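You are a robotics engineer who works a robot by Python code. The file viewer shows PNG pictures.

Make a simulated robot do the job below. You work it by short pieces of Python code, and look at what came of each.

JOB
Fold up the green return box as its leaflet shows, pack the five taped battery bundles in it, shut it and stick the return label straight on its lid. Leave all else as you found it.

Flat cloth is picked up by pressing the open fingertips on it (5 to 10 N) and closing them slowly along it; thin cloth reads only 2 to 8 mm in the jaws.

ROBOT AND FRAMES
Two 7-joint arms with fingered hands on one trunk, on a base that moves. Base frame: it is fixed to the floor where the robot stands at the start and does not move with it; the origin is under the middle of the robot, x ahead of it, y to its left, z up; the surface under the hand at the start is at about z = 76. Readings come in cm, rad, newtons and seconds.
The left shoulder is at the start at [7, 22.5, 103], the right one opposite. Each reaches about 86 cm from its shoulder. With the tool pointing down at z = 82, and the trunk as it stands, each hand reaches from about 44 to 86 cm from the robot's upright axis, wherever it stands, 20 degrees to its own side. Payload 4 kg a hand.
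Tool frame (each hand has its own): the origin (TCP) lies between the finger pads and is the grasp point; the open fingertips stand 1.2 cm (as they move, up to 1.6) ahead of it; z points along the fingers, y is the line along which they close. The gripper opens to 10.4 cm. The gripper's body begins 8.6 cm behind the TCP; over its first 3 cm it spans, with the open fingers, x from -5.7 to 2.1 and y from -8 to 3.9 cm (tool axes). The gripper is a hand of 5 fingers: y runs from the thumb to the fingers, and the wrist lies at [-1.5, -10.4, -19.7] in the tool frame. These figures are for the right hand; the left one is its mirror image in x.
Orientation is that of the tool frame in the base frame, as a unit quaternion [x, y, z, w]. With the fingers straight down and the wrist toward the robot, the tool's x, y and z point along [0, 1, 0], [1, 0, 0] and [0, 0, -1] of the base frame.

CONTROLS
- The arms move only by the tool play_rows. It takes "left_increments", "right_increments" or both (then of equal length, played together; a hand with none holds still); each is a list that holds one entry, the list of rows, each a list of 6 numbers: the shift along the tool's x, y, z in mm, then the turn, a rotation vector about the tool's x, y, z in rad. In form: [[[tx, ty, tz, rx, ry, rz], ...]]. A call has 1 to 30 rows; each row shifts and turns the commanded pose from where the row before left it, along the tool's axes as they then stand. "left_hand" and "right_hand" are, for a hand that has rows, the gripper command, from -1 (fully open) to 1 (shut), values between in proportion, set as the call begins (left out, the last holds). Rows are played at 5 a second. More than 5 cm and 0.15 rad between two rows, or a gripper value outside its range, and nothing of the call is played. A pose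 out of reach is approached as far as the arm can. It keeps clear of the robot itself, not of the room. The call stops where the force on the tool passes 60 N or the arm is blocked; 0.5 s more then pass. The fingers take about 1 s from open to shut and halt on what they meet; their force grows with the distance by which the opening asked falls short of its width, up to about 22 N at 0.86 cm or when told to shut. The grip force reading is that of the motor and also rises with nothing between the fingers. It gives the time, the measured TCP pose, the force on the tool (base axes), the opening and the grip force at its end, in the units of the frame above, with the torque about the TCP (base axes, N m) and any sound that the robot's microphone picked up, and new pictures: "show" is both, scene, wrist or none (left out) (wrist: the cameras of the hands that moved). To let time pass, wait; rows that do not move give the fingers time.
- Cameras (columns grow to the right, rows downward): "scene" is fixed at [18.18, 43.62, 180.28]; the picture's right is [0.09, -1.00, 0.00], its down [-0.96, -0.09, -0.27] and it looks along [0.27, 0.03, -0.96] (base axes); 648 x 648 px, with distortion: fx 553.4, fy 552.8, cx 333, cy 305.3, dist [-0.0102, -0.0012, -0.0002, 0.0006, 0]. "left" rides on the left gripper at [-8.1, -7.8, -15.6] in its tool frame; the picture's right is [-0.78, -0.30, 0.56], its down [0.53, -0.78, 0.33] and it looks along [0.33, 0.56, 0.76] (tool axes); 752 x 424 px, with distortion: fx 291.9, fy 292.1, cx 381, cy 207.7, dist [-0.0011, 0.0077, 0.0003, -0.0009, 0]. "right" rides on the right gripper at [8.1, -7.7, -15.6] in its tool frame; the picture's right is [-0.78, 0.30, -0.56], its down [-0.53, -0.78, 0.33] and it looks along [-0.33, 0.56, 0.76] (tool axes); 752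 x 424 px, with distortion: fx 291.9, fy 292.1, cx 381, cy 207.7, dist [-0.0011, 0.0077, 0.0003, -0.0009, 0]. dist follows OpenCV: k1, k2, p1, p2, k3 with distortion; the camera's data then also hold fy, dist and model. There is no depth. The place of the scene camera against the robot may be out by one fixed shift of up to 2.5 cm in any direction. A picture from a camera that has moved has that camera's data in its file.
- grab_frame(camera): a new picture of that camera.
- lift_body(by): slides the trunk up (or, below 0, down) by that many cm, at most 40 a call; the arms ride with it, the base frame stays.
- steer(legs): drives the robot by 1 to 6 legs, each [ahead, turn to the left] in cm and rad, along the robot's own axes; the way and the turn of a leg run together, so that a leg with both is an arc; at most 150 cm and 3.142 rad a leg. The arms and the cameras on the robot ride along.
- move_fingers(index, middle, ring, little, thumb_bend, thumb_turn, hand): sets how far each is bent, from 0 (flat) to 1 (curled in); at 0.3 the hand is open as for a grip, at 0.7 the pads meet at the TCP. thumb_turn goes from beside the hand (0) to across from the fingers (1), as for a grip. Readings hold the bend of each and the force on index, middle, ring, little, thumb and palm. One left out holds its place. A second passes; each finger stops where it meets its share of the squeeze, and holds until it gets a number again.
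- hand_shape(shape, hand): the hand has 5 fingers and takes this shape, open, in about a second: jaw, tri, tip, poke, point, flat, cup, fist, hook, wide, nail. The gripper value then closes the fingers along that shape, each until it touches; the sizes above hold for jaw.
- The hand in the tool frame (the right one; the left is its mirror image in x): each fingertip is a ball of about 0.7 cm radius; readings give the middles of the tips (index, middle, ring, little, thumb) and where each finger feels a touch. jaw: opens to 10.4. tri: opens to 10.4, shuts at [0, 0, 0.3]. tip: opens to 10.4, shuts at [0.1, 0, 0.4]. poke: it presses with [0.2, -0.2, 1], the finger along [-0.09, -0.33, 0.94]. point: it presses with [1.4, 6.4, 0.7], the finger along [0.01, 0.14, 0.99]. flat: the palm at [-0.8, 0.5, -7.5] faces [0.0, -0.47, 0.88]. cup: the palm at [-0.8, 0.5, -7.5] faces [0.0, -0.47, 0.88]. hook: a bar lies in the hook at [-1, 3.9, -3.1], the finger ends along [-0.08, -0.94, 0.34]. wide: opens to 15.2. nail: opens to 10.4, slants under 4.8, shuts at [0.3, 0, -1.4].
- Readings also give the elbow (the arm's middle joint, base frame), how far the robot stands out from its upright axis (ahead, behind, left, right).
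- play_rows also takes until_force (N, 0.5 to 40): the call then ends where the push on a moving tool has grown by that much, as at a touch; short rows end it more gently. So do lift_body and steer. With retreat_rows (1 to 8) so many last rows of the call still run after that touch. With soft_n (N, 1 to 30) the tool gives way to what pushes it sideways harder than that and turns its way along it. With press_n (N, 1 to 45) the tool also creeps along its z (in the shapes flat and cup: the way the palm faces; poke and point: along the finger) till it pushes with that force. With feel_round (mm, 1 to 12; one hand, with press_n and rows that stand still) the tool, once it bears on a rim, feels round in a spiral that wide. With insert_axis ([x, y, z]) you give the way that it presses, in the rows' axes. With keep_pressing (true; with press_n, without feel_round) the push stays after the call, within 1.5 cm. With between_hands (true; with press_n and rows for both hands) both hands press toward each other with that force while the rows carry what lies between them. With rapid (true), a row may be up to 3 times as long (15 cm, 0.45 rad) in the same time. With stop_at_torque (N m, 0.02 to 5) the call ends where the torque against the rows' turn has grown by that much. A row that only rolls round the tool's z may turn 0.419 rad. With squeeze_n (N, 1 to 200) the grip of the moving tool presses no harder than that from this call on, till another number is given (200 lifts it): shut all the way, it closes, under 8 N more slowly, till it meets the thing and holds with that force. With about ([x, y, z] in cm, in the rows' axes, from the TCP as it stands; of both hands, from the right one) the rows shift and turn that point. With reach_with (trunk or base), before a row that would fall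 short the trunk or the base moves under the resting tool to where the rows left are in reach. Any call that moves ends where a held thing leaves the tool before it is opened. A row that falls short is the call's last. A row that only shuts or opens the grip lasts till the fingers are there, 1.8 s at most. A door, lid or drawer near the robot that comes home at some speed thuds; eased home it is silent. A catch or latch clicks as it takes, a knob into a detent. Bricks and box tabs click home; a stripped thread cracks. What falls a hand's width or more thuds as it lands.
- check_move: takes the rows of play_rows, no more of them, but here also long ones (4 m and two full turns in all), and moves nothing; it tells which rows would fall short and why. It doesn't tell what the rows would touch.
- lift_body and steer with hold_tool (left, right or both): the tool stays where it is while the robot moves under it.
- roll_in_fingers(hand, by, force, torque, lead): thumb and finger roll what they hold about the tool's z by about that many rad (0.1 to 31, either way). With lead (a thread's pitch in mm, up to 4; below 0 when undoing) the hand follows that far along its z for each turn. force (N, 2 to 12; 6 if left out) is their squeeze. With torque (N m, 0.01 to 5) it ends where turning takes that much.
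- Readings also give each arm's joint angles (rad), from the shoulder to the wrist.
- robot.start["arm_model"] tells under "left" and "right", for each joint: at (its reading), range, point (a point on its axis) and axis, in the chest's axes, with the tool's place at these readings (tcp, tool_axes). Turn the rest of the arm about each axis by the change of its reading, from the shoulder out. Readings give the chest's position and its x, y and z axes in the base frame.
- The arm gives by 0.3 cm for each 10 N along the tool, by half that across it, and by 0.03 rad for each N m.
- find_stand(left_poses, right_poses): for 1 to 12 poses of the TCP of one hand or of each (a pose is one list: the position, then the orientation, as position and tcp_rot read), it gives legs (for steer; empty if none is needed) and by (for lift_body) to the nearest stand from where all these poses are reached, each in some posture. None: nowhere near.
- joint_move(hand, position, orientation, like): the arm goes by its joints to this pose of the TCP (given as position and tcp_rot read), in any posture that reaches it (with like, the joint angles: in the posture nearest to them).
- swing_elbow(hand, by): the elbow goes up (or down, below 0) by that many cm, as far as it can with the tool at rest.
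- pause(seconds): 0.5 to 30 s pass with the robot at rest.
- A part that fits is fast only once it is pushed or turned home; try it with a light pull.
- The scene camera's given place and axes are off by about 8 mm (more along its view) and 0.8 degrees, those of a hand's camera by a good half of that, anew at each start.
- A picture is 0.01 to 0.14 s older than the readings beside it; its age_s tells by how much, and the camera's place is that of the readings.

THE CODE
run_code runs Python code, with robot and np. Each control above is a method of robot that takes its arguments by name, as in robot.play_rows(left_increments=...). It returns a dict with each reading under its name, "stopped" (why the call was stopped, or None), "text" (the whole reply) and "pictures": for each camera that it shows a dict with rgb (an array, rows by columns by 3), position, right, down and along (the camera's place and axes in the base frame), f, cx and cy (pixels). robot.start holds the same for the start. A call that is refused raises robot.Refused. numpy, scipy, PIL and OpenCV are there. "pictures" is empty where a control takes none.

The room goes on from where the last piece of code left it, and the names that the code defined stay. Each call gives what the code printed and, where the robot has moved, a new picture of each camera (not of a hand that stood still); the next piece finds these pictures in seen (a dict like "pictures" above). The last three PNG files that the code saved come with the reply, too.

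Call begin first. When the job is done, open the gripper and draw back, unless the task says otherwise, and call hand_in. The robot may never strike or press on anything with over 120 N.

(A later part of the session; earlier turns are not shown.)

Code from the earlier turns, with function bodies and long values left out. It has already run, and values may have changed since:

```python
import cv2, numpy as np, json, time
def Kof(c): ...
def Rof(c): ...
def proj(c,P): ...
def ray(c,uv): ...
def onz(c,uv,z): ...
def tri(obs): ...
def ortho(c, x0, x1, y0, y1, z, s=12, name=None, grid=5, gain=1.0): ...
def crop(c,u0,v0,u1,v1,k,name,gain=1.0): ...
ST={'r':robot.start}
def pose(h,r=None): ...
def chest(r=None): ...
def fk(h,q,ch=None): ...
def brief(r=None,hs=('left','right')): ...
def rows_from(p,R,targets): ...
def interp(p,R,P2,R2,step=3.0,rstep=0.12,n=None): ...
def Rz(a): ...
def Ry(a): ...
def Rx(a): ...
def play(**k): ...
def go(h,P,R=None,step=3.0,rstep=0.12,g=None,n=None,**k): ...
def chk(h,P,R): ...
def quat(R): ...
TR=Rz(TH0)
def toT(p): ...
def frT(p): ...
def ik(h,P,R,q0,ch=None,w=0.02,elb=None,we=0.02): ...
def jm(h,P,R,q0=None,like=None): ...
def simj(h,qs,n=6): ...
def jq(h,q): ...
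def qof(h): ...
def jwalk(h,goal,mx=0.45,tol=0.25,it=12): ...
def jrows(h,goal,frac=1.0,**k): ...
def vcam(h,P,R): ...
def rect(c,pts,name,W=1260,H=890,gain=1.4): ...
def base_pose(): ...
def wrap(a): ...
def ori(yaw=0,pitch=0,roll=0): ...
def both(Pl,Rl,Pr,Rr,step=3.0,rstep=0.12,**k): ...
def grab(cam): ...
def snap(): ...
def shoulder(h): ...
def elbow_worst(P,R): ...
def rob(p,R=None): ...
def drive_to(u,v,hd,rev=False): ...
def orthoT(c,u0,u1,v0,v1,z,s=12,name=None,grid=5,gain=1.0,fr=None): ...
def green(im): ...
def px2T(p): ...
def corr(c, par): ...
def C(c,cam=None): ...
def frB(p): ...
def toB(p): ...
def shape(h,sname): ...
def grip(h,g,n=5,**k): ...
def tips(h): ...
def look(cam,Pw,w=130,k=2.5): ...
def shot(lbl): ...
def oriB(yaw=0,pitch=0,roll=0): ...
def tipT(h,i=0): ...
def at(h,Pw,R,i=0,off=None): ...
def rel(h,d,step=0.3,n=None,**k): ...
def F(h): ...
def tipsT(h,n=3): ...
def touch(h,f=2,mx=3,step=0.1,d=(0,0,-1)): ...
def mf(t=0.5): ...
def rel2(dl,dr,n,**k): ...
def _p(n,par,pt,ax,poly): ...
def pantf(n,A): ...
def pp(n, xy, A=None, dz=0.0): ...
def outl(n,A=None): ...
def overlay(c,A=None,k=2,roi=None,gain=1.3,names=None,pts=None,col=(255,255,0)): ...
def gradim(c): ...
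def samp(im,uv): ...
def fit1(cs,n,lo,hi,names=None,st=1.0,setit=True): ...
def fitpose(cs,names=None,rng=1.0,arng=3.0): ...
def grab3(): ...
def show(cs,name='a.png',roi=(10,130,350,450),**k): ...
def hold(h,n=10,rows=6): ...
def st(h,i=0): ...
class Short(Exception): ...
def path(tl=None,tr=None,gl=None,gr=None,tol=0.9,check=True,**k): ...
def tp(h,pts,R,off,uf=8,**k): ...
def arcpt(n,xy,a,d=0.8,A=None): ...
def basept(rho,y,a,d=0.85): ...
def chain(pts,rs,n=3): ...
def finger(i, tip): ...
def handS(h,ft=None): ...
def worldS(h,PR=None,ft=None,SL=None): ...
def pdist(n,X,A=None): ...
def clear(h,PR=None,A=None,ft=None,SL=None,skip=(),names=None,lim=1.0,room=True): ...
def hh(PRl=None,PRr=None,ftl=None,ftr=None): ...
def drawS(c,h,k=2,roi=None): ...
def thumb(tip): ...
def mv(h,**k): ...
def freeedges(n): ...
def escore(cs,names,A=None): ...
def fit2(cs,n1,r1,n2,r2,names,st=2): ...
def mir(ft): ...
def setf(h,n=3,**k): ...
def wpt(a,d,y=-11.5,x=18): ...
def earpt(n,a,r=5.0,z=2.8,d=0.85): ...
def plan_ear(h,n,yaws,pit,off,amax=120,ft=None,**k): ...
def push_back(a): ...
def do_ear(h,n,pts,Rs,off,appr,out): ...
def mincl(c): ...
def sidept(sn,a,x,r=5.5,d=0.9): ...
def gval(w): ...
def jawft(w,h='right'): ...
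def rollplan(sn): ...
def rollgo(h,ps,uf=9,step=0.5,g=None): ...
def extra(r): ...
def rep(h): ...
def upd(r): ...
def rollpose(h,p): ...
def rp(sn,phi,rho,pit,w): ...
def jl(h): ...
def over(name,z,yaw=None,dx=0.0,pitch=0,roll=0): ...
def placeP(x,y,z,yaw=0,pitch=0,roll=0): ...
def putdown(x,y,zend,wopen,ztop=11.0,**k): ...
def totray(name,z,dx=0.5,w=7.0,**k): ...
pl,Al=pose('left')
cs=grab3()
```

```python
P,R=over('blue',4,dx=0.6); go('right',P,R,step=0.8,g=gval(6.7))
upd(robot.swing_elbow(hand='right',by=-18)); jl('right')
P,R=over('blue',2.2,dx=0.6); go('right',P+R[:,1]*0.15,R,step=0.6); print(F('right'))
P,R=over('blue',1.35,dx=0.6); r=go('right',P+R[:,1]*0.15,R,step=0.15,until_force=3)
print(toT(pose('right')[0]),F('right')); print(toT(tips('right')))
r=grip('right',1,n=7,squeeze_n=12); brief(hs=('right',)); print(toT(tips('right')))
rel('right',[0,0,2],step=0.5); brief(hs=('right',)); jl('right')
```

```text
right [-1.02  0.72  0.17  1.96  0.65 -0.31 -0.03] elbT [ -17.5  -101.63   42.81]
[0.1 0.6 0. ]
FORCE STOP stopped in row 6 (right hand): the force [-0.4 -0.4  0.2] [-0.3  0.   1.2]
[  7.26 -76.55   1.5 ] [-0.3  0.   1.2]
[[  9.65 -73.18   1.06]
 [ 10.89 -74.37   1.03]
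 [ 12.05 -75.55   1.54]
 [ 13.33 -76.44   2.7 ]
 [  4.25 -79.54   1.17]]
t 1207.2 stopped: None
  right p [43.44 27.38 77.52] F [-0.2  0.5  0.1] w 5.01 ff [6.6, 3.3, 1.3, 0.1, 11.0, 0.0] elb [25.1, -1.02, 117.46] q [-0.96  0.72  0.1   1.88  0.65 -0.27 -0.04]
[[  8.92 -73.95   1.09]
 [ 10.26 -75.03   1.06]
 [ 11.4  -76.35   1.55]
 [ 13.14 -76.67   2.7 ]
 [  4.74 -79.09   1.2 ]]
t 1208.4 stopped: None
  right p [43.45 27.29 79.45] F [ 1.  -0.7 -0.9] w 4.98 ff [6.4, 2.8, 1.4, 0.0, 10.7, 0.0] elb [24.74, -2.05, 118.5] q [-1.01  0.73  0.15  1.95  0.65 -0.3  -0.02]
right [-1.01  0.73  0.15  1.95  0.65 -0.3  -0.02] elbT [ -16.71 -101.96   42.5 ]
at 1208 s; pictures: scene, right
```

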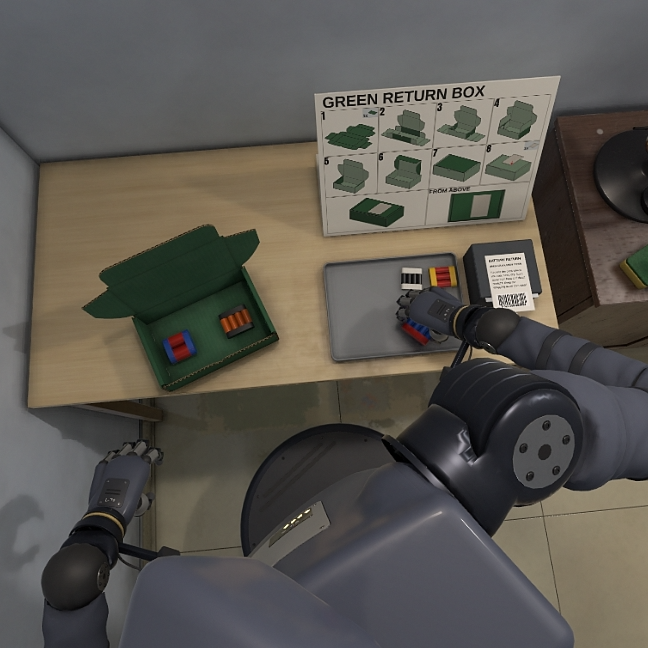

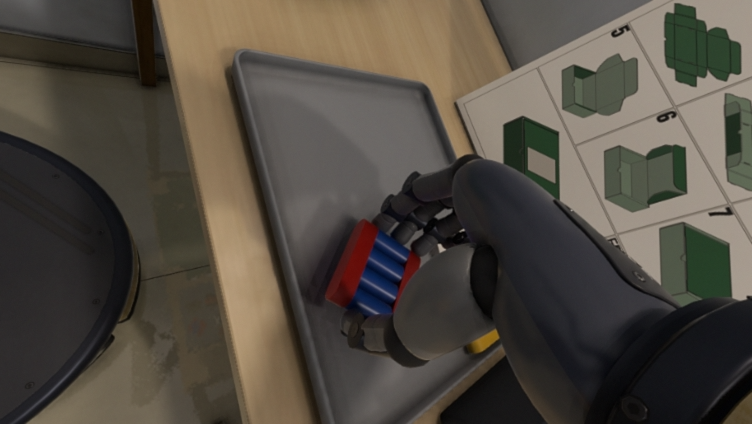

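```python
rel('right',[0,0,3],step=1)
go('right',frT([9,-68,11]),ori(35,0),step=2)
go('right',*placeP(-2,-14,12.5))
go('right',*placeP(-0.8,0,11.5)); go('right',*placeP(-0.1,1.2,9.5),step=2)
brief(hs=('right',))
go('right',*placeP(-0.1,1.2,4.8),step=1,until_force=4)
cs=grab3(); orthoT(C(cs[2]),-9,9,-12,12,3.2,s=30,name='b.png',grid=5,gain=1.8,fr=frB); print(toB(pose('right')[0]))
```

```text
t 1215.3 stopped: None
  right p [39.24 68.34 85.59] F [ 0.1 -0.2 -0.9] w 4.95 ff [6.2, 3.6, 0.8, 0.0, 10.6, 0.1] elb [32.25, 30.82, 101.99] q [ 0.25  0.2  -0.79  1.71 -0.25 -1.43  1.07]
[-0.16  1.28  4.71]
at 1218 s; pictures: scene, right, b.png
```

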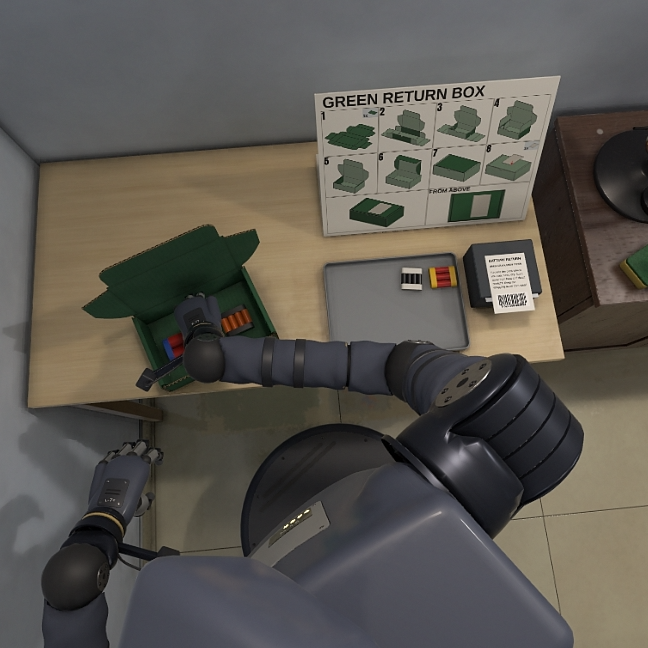

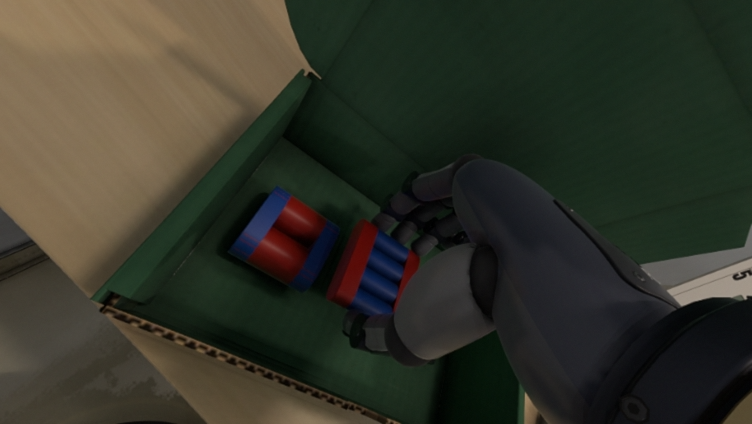

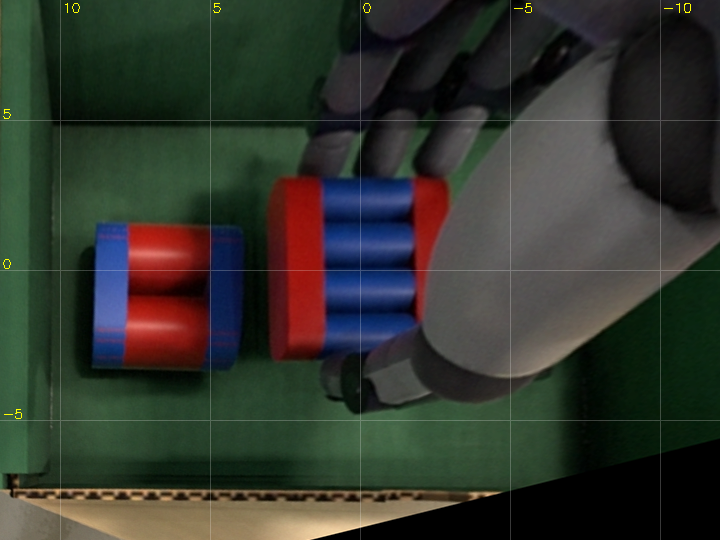

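```python
putdown(-0.1,1.35,1.55,6.6)
cs=grab3(); show(cs); orthoT(C(cs[2]),-9,9,-12,12,1.7,s=30,name='b.png',grid=5,gain=1.8,fr=frB);
```

```text
mid [-0.03  1.19  3.56] [ 0.2  0.1 -0.7] None
FORCE STOP stopped in row 16 (right hand): the forc [-0.4  0.1  0.3] [ 0.9 -0.2  0.3]
down [0.08 1.38 1.68] [ 0.9 -0.2  0.3] stopped in row 16 (right hand): the force on the tool changed by as much as was asked; the commanded pose now lies on the row's line, as far along as the tool got
t 1224.3 stopped: None
  right p [39.21 68.59 77.66] F [0.4 0.1 0.1] w 6.77 ff [0.0, 0.1, 0.0, 0.0, 0.0, 0.1] elb [31.12, 31.21, 101.7] q [ 0.23  0.17 -0.83  1.45 -0.31 -1.19  1.19]
at 1227 s; pictures: scene, right, a.png, b.png
```

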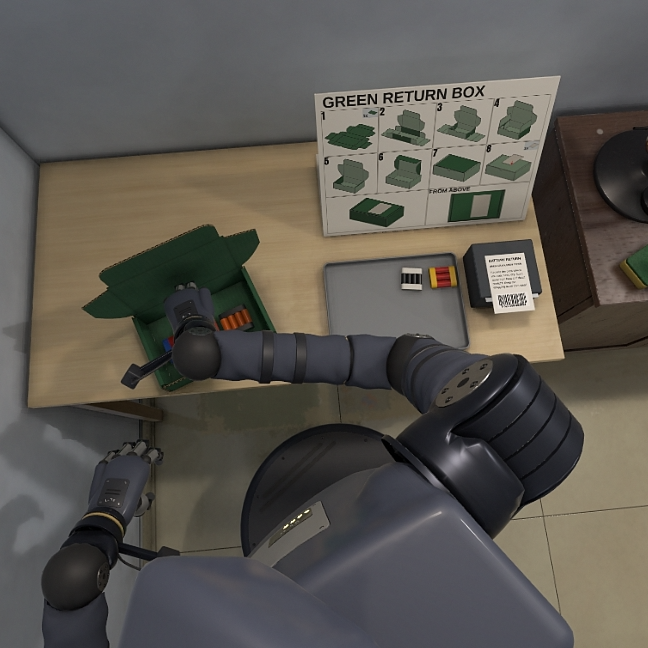

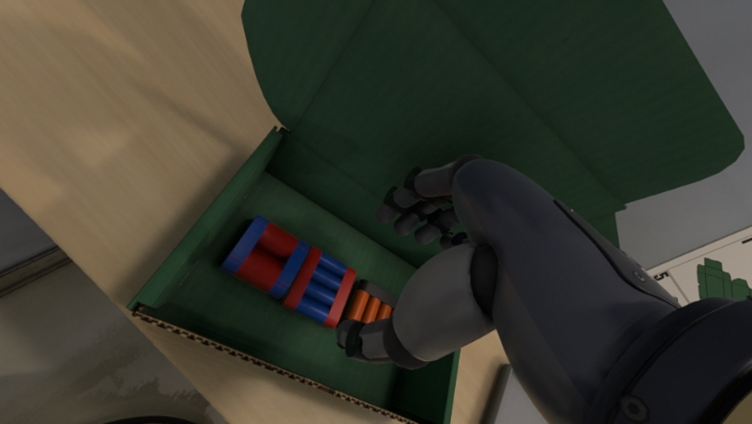

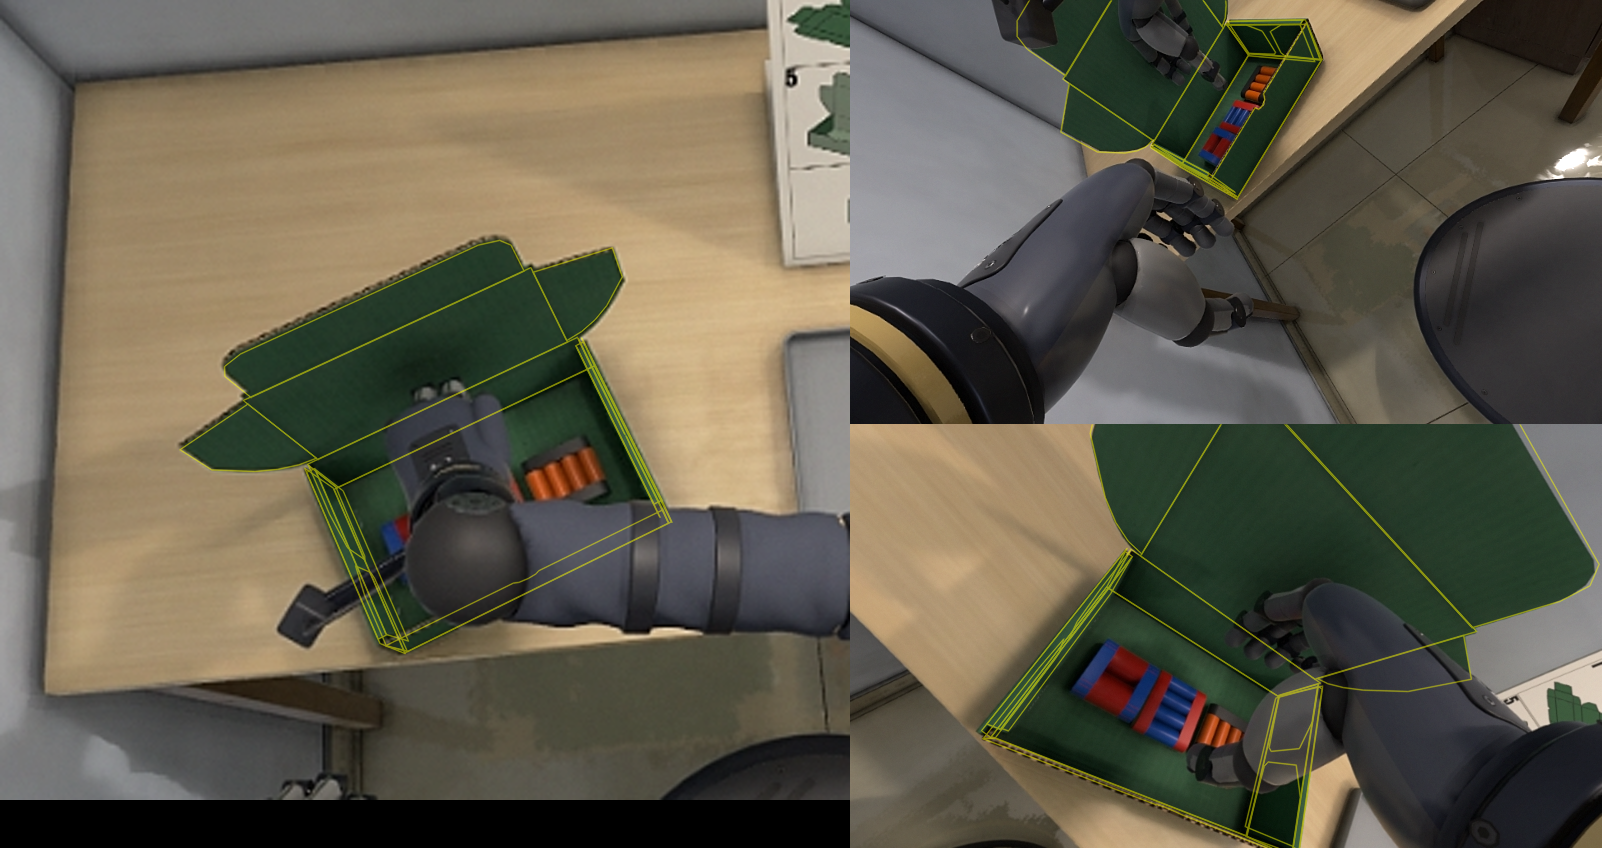

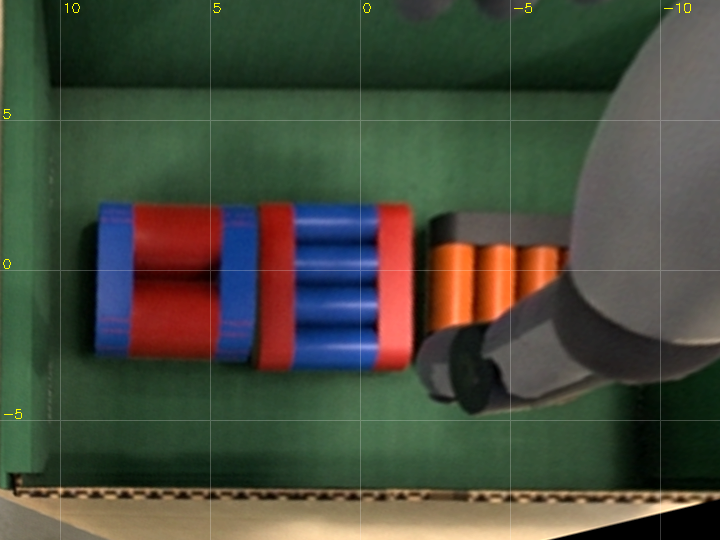

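```python
go('right',*placeP(-2.5,-14,12.5))
P,R=over('white',7,dx=0.8); print(chk('right',P,R))
go('right',frT([14,-68,11]),ori(5,0),g=gval(5.5))
go('right',P,R,step=2); grip('right',gval(5.5),n=2); jl('right')
c=grab('right'); orthoT(C(c),8,26,-90,-68,1.3,s=30,name='a.png',grid=5,gain=1.6); print(toT(pose('right')[0])); print(toT(tips('right')))
```

```text
every row is in reach
right fingertips at the last pose, as now bent (base frame): [[57.7, 30.3, 82.5], [57.8, 28.6, 82.5], [58.0, 26.9, 82.9], [57.9, 25.5, 84.1], [49.6, 29.2, 82.6]]
right [-0.69  0.93 -0.07  2.02 -0.04 -1.01  1.55] elbT [  -7.2  -100.29   40.76]
[ 17.91 -76.66   6.94]
[[ 21.49 -76.58   6.51]
 [ 21.07 -78.2    6.48]
 [ 21.09 -79.91   6.96]
 [ 20.98 -81.47   8.16]
 [ 14.4  -76.15   6.61]]
at 1233 s; pictures: scene, right, a.png
```

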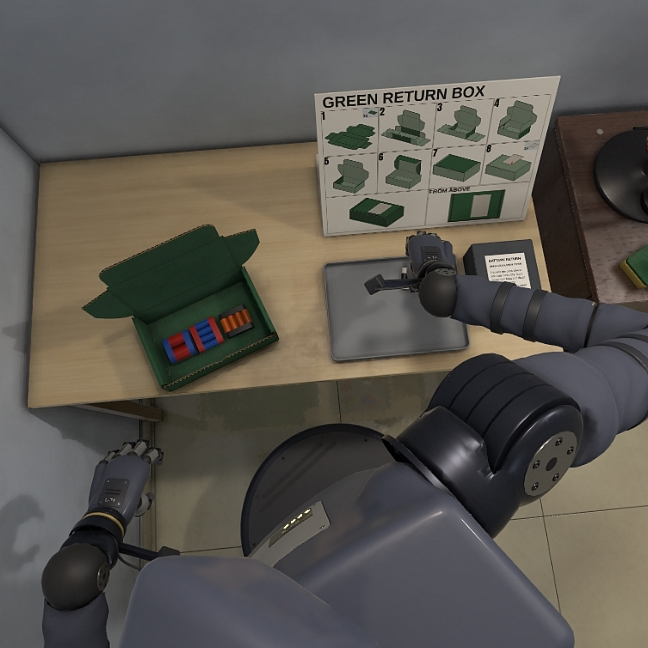

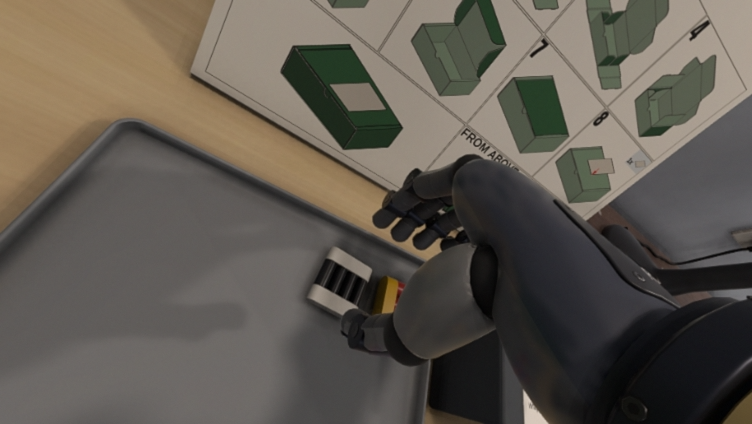

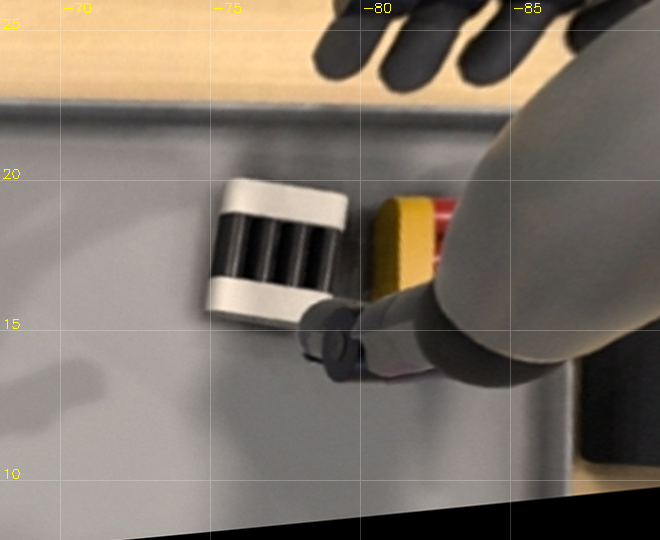

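```python
P,R=over('white',3.5,dx=0.8); d=-R[:,1]*0.25
go('right',P+d,R,step=0.8); print(toT(tips('right')))
P,R=over('white',1.3,dx=0.8); r=go('right',P+d,R,step=0.15,until_force=2.5)
print(toT(pose('right')[0]),F('right')); print(toT(tips('right'))); brief(hs=('right',))
```

```text
[[ 20.87 -76.35   3.01]
 [ 20.46 -77.98   2.97]
 [ 20.47 -79.69   3.46]
 [ 20.37 -81.24   4.66]
 [ 13.78 -75.95   3.11]]
FORCE STOP stopped in row 15 (right hand): the forc [ 0.4 -0.4 -1.5] [0.2 0.3 0.7]
[ 17.35 -76.74   1.67] [0.2 0.3 0.7]
[[ 20.94 -76.67   1.26]
 [ 20.66 -78.32   1.24]
 [ 20.51 -80.01   1.72]
 [ 20.39 -81.56   2.92]
 [ 13.85 -76.2    1.32]]
t 1237.7 stopped: stopped in row 15 (right hand): the force on the tool changed by as much as was asked; the commanded pose now lies on the row's line, as far along as the tool got
  right p [53.42 29.16 77.67] F [0.2 0.3 0.7] w 5.54 ff [0.0, 0.7, 0.0, 0.0, 0.0, 0.1] elb [31.43, 3.06, 113.57] q [-0.6   0.82 -0.17  1.85 -0.15 -0.92  1.55]
at 1238 s; pictures: scene, right
```

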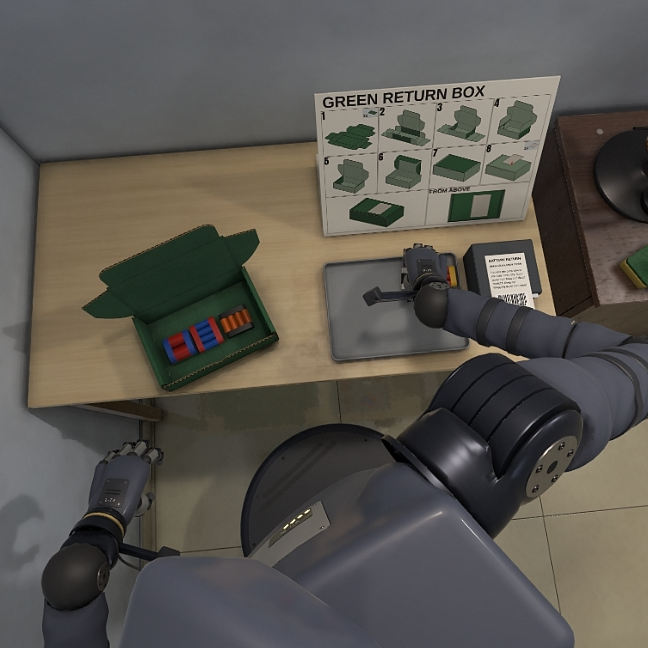

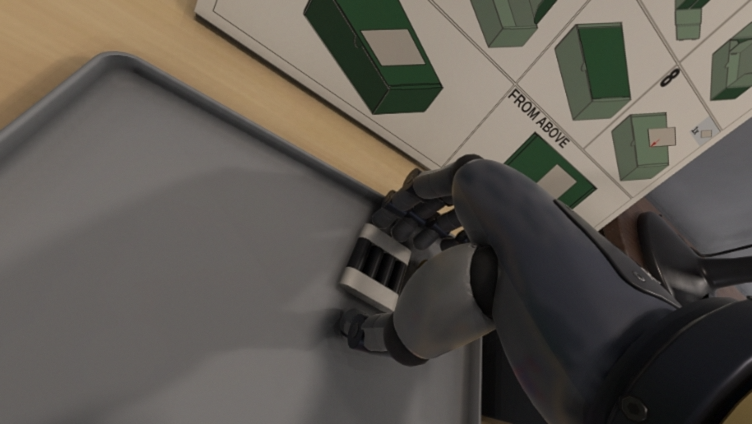

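```python
print(ST['r']['text'][:2500])
```

```text
t: 1237.7
left_position: [12.64, 70.02, 91.04]
left_tcp_rot: [0.7, 0.714, 0.001, 0.001]
left_contact_force: [0.4, -0.4, -1.5]
left_moment: [0.04, -0.03, 0.01]
left_grip_width: 3.92
left_grasp_force: 0.0
left_shape: jaw
left_bend: [0.54, 0.55, 0.54, 0.55, 0.57, 1.0]
left_finger forces: [0.0, 0.1, 0.0, 0.1, 0.0, 0.0]
left_fingertips: [[-0.61, 2.68, 0.45], [1.08, 2.67, 0.34], [2.67, 2.78, 0.0], [4.27, 3.0, -1.22], [0.12, -2.84, 0.31]]
left_joint angles: [-0.286, 0.628, -0.407, 2.332, 0.487, -1.114, -0.096]
left_elbow: [-28.05, 67.16, 106.76]
right_position: [53.42, 29.16, 77.67]
right_tcp_rot: [0.691, 0.723, 0.002, 0.002]
right_contact_force: [0.2, 0.3, 0.7]
right_moment: [0.02, 0.01, -0.01]
right_grip_width: 5.54
right_grasp_force: 0.1
right_shape: jaw
right_bend: [0.48, 0.49, 0.48, 0.49, 0.49, 1.0]
right_finger forces: [0.0, 0.7, 0.0, 0.0, 0.0, 0.1]
right_fingertips: [[0.58, 3.54, 0.43], [-1.09, 3.5, 0.45], [-2.78, 3.6, -0.03], [-4.33, 3.71, -1.23], [0.02, -3.54, 0.33]]
right_touch: [-, [-1.12, 5.04, -0.11], -, -, -]
right_joint angles: [-0.597, 0.817, -0.166, 1.852, -0.154, -0.922, 1.552]
right_elbow: [31.43, 3.06, 113.57]
right joints allow a turn about the tool's z of: [4.014, -5.76]
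trunk travel left (down, up): [-82.9, 11.1]
robot x, y, heading: [0.72, 38.12, 0.813]
stands out: [38.4, 27.0, 48.8, 54.1]
chest position: [0.83, 37.98, 133.4]
chest axes: [[0.6874, 0.7263, 0.0001], [-0.7263, 0.6874, 0.0], [0.0, 0.0, 1.0]]
stops so far: 1
stopped in row 15 (right hand): the force on the tool changed by as much as was asked; the commanded pose now lies on the row's line, as far along as the tool got
at 1238 s; pictures: none, as the robot has not moved
```

```python
p,R=pose('right')
rel('right',-R[:,1]*0.5+np.array([0,0,-0.05]),step=0.1); print(F('right'),ST['r']['right_finger forces'])
rel('right',-R[:,1]*0.7+np.array([0,0,-0.15]),step=0.1); print(F('right'),ST['r']['right_finger forces'],toT(pose('right')[0]))
r=rel('right',[0,0,-0.3],step=0.06,until_force=2); print(F('right'),ST['r']['right_finger forces'],toT(pose('right')[0]),ST['r']['right_touch'])
r=grip('right',1,n=7,squeeze_n=10); brief(hs=('right',)); print(toT(tips('right')))
rel('right',[0,0,2],step=0.5); brief(hs=('right',)); jl('right')
```

```text
[ 0.1 -0.4 -0.1] [0.1, 0.1, 0.1, 0.0, 0.0, 0.1]
[1.3 0.5 3. ] [0.0, 1.0, 0.0, 0.1, 1.8, 0.1] [ 16.39 -76.42   1.67]
[0.2 0.6 1. ] [0.1, 0.1, 0.0, 0.0, 0.5, 0.0] [ 16.35 -76.43   1.68] [None, None, None, None, [0.4, -4.03, 1.15]]
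t 1243.6 stopped: None
  right p [52.36 29.27 77.7 ] F [0.1 0.7 1.8] w 3.86 ff [5.3, 3.0, 1.8, 0.1, 10.4, 0.1] elb [30.93, 2.84, 113.04] q [-0.62  0.8  -0.17  1.87 -0.18 -0.93  1.56]
[[ 18.88 -76.19   1.28]
 [ 18.66 -77.89   1.27]
 [ 18.16 -79.47   1.7 ]
 [ 17.9  -80.97   2.95]
 [ 13.57 -75.91   1.32]]
t 1244.7 stopped: None
  right p [52.26 29.19 79.58] F [-0.1 -0.2 -0.3] w 3.81 ff [5.9, 3.0, 1.0, 0.0, 9.5, 0.0] elb [31.15, 2.6, 114.21] q [-0.66  0.83 -0.13  1.94 -0.15 -0.97  1.55]
right [-0.66  0.83 -0.13  1.94 -0.15 -0.97  1.55] elbT [ -9.54 -98.61  38.21]
at 1245 s; pictures: scene, right
```

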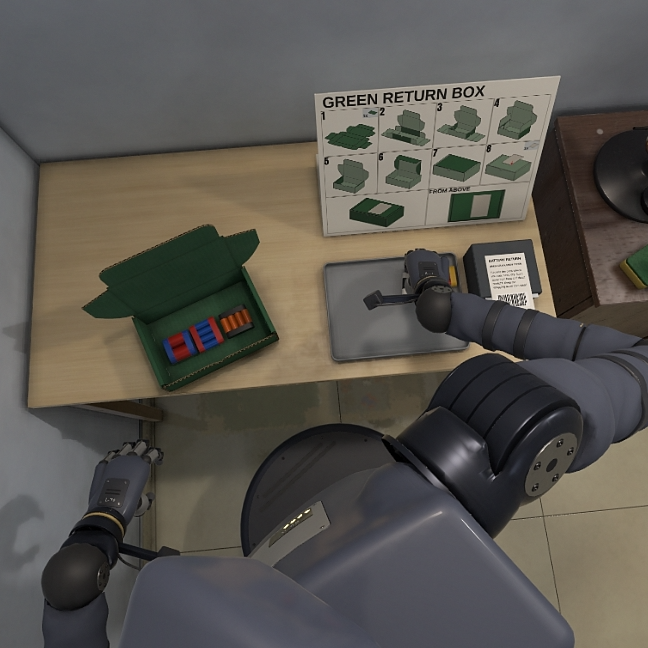

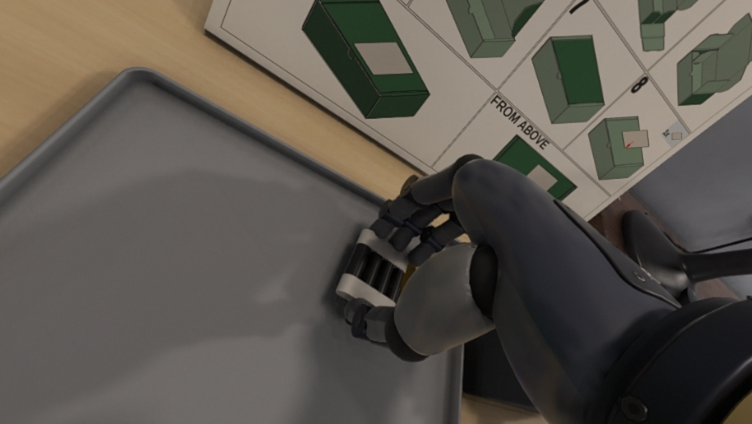

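```python
rel('right',[0,0,3],step=0.8); brief(hs=('right',))
go('right',frT([13,-68,11]),ori(5,0),step=2)
go('right',*placeP(-2,-14,12.5))
go('right',*placeP(-0.8,0,11.5)); go('right',*placeP(-0.3,1.2,9.5),step=2)
brief(hs=('right',))
go('right',*placeP(-0.3,1.2,5.2),step=1,until_force=4)
cs=grab3(); orthoT(C(cs[2]),-9,9,-12,12,4.9,s=30,name='b.png',grid=5,gain=1.8,fr=frB); print(toB(pose('right')[0]))
```

```text
t 1245.9 stopped: None
  right p [52.33 29.13 82.63] F [ 0.4  0.3 -0.1] w 3.81 ff [6.0, 3.1, 1.1, 0.0, 9.7, 0.1] elb [31.89, 0.94, 116.3] q [-0.72  0.88 -0.06  2.04 -0.1  -1.02  1.54]
t 1251.9 stopped: None
  right p [39.02 68.32 85.24] F [ 0.5 -0.6 -0.3] w 3.66 ff [6.0, 3.7, 0.3, 0.0, 9.8, 0.1] elb [31.54, 30.56, 101.78] q [ 0.23  0.19 -0.78  1.71 -0.27 -1.41  1.07]
[-0.35  1.28  5.33]
at 1254 s; pictures: scene, right, b.png
```

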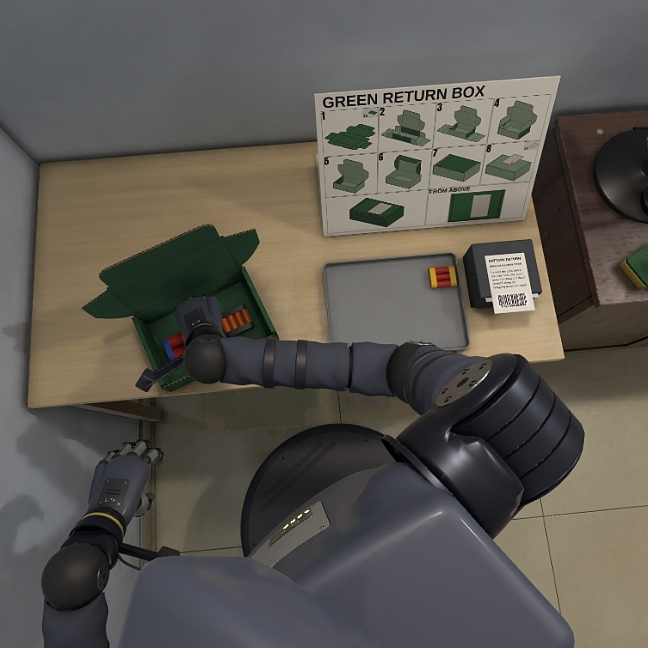

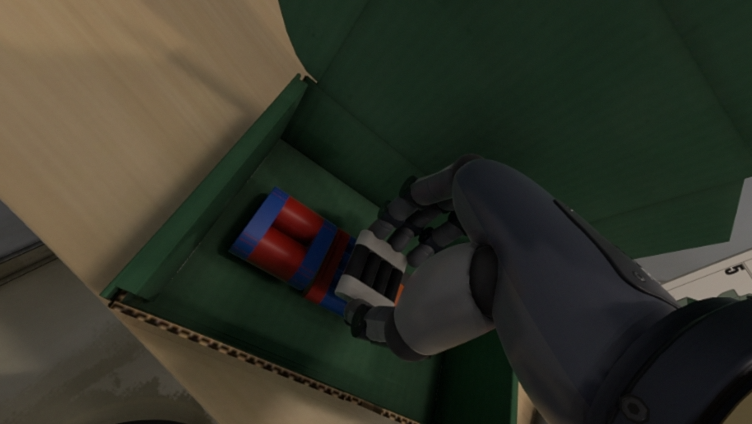

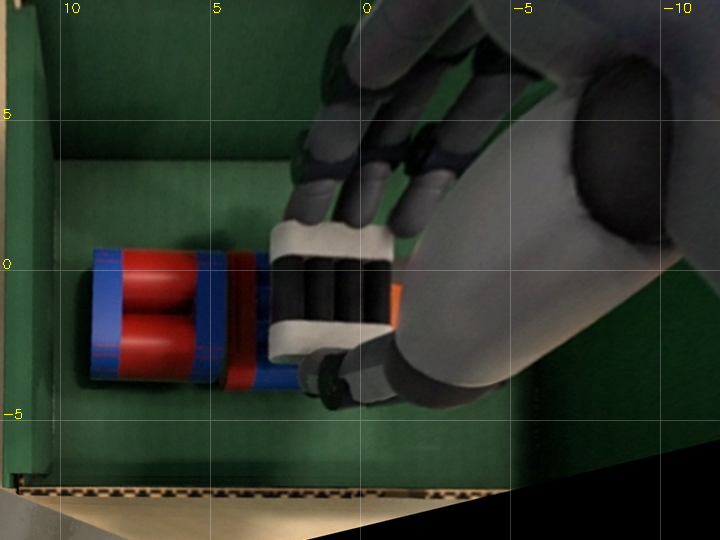

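```python
putdown(-0.1,1.15,2.8,5.6)
cs=grab3(); orthoT(C(cs[2]),-9,9,-12,12,2.7,s=30,name='b.png',grid=5,gain=1.8,fr=frB);
go('right',*placeP(-2.5,-14,12.5))
go('right',frT([14,-68,11]),ori(5,0),g=gval(5.6))
go('right',frT([15,-78,9]),ori(0,0)); jl('right')
c=grab('right'); orthoT(C(c),8,26,-95,-73,1.7,s=30,name='a.png',grid=5,gain=1.6); V3=c
```

```text
mid [-0.11  1.05  4.76] [-0.1 -0.3 -0.1] None
FORCE STOP stopped in row 13 (right hand): the forc [1.  0.4 1.5] [ 0.4 -0.5  1.2]
down [0.04 1.14 3.11] [ 0.4 -0.5  1.2] stopped in row 13 (right hand): the force on the tool changed by as much as was asked; the commanded pose now lies on the row's line, as far along as the tool got
t 1259.7 stopped: None
  right p [39.3  68.39 79.09] F [0.  0.5 0.1] w 5.61 ff [0.1, 0.0, 0.0, 0.1, 0.0, 0.1] elb [30.84, 30.72, 102.0] q [ 0.21  0.18 -0.8   1.51 -0.31 -1.23  1.15]
right [-0.93  0.98  0.07  2.11 -0.07 -0.89  1.53] elbT [  -8.4  -102.29   44.89]
at 1267 s; pictures: scene, right, b.png, a.png
```

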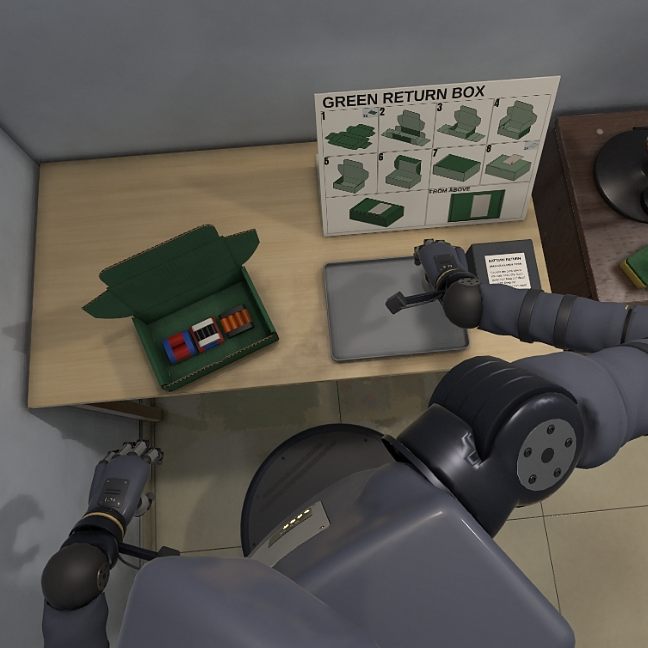

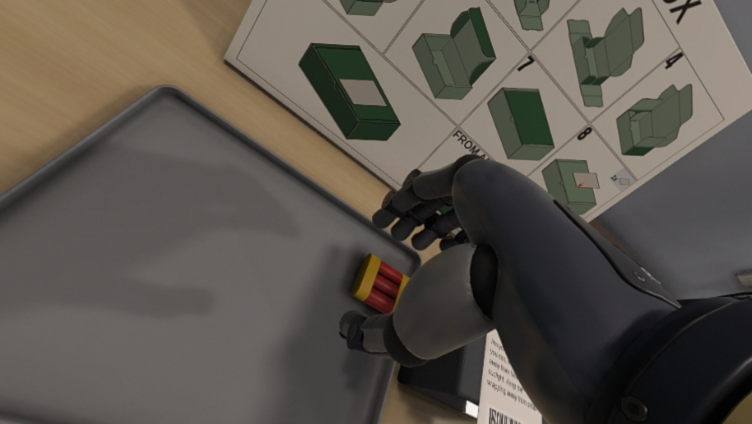

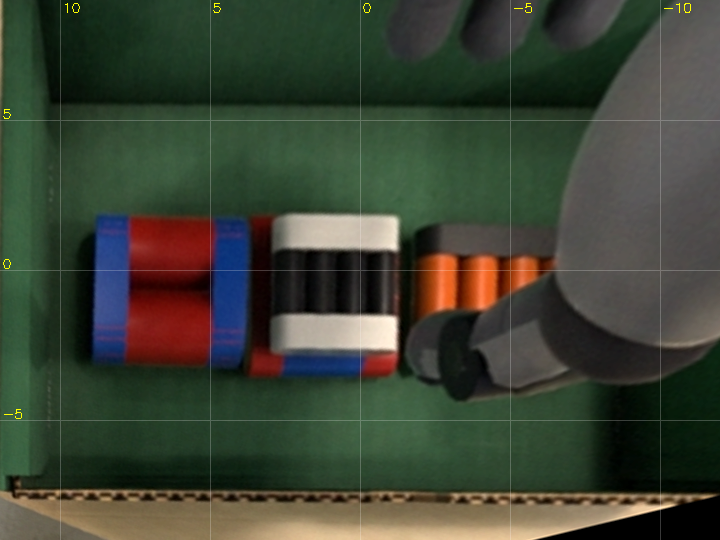

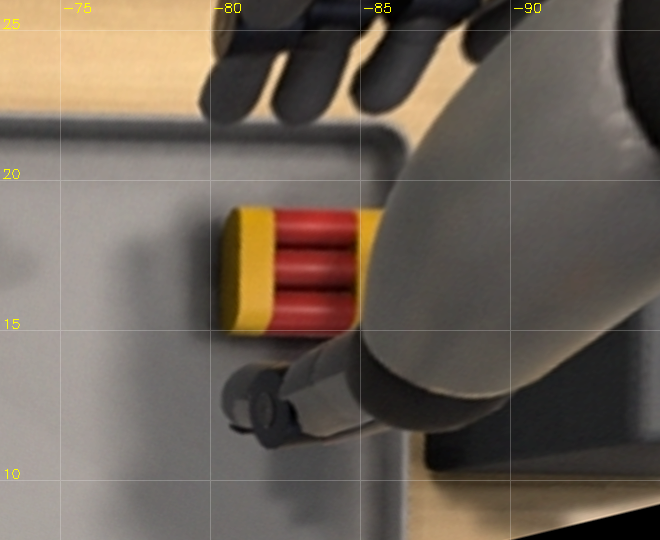

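```python
R=ori(-1,0,-5); print(toT(frT([0,0,0])-R[:,2]*10))
if toT(frT([0,0,0])-R[:,2]*10)[1]<0: R=ori(-1,0,5); RO=5
else: RO=-5
print(RO)
go('right',frT([16.6,-82.2,6]),R,step=1.2,g=gval(5.4),until_force=4)
r=go('right',frT([16.6,-82.2,3.2]),R,step=0.5,until_force=3); print(toT(tips('right')),F('right'))
r=go('right',frT([16.6,-82.2,1.45]),R,step=0.15,until_force=2.5)
print(toT(pose('right')[0]),F('right')); print(toT(tips('right')),ST['r']['right_touch'] if 'right_touch' in ST['r'] else None); jl('right')
```

```text
[0.02 0.87 9.96]
-5
[[ 19.86 -81.66   2.73]
 [ 19.87 -83.42   2.86]
 [ 19.81 -85.08   3.44]
 [ 20.08 -86.38   4.81]
 [ 12.98 -82.16   2.91]] [ 0.2 -0.1  0.4]
FORCE STOP stopped in row 12 (right hand): the forc [0.1 0.  0.2] [ 0.6 -0.1  0. ]
[ 16.72 -82.18   1.7 ] [ 0.6 -0.1  0. ]
[[ 20.08 -81.64   1.26]
 [ 20.09 -83.39   1.39]
 [ 20.02 -85.06   1.98]
 [ 20.29 -86.35   3.35]
 [ 13.2  -82.13   1.42]] [[1.1, 3.7, 1.27], None, None, None, None]
right [-0.75  0.9  -0.08  1.83 -0.15 -0.79  1.49] elbT [  -8.86 -100.62   41.06]
at 1274 s; pictures: scene, right
```

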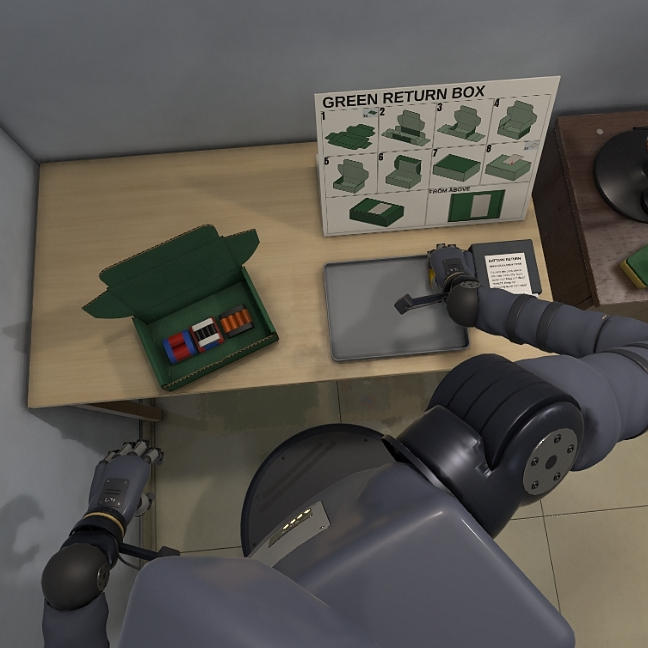

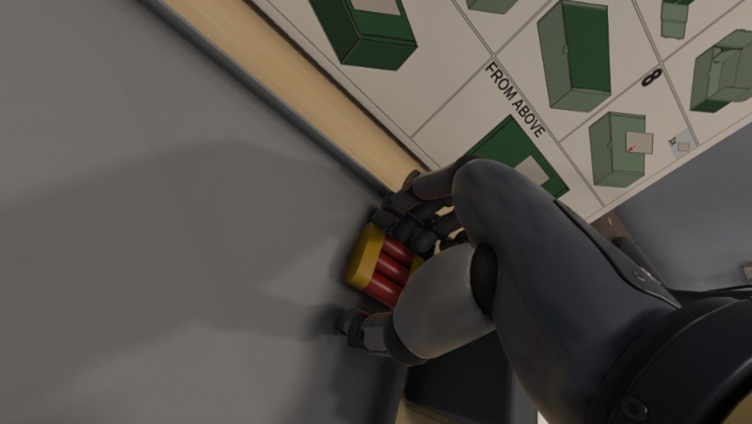

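```python
r=grip('right',1,n=7,squeeze_n=11); brief(hs=('right',)); print(toT(tips('right')))
rel('right',TR@np.array([0,0.15,1.0]),step=0.25); brief(hs=('right',))
rel('right',TR@np.array([0,0.5,1.5]),step=0.4); brief(hs=('right',))
```

```text
t 1277.0 stopped: None
  right p [53.81 23.69 77.73] F [-0.1 -0.2  1.1] w 3.42 ff [5.7, 3.1, 1.9, 0.0, 10.9, 0.0] elb [31.8, 0.65, 117.22] q [-0.75  0.9  -0.09  1.83 -0.15 -0.79  1.49]
[[ 19.15 -81.61   1.27]
 [ 19.12 -83.31   1.4 ]
 [ 18.81 -85.     2.02]
 [ 18.59 -86.25   3.26]
 [ 13.94 -82.14   1.44]]
t 1278.4 stopped: None
  right p [53.86 23.73 78.66] F [-0.4 -0.7  0. ] w 3.43 ff [5.9, 3.4, 1.0, 0.1, 10.4, 0.0] elb [32.3, 0.61, 117.45] q [-0.78  0.92 -0.06  1.87 -0.14 -0.81  1.49]
t 1279.5 stopped: None
  right p [53.66 24.1  80.16] F [-0.3 -0.5 -0.6] w 3.43 ff [6.0, 3.3, 1.1, 0.0, 10.3, 0.0] elb [32.77, 0.27, 118.4] q [-0.81  0.94 -0.04  1.92 -0.11 -0.84  1.49]
at 1280 s; pictures: scene, right
```

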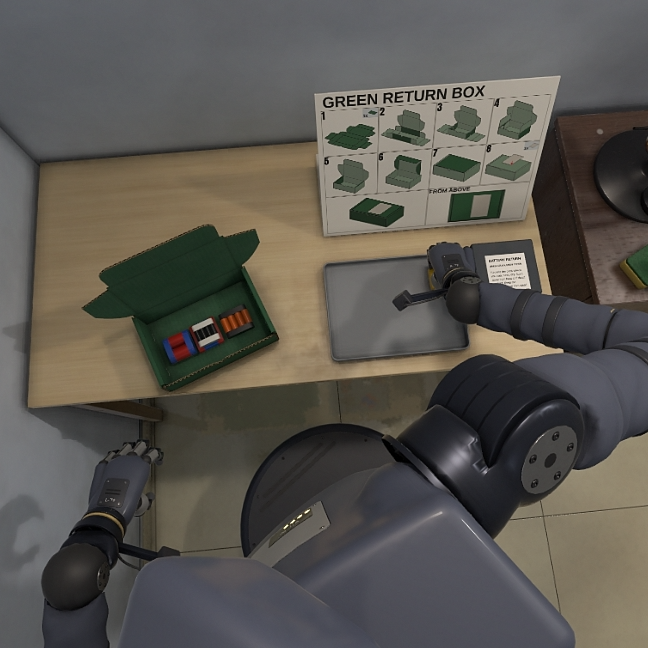

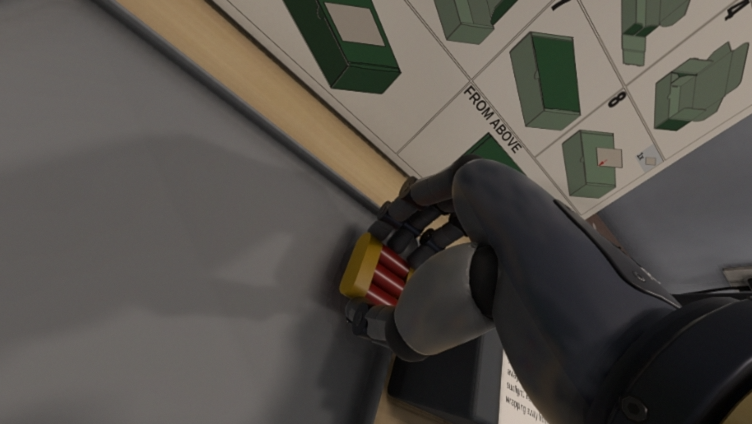

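```python
go('right',frT([15,-77,7]),ori(0,0,-5),step=1.2)
go('right',frT([13,-68,11]),ori(5,0,-5),step=2)
go('right',*placeP(-2,-14,12.5,roll=-5))
go('right',*placeP(-0.5,-3.9,10,roll=-5),step=2)
brief(hs=('right',))
go('right',*placeP(-0.4,-3.9,5.4,roll=-5),step=1,until_force=4)
cs=grab3(); orthoT(C(cs[2]),-9,9,-12,12,5.4,s=30,name='b.png',grid=5,gain=1.8,fr=frB); print(toB(pose('right')[0])); show(cs)
```

```text
t 1286.0 stopped: None
  right p [41.61 63.95 85.83] F [ 0.  -0.2 -0.6] w 3.45 ff [5.7, 2.9, 0.4, 0.0, 9.1, 0.1] elb [32.53, 27.81, 102.2] q [ 0.18  0.27 -0.73  1.8  -0.27 -1.48  0.99]
[-0.6  -3.89  5.5 ]
at 1288 s; pictures: scene, right, b.png, a.png
```

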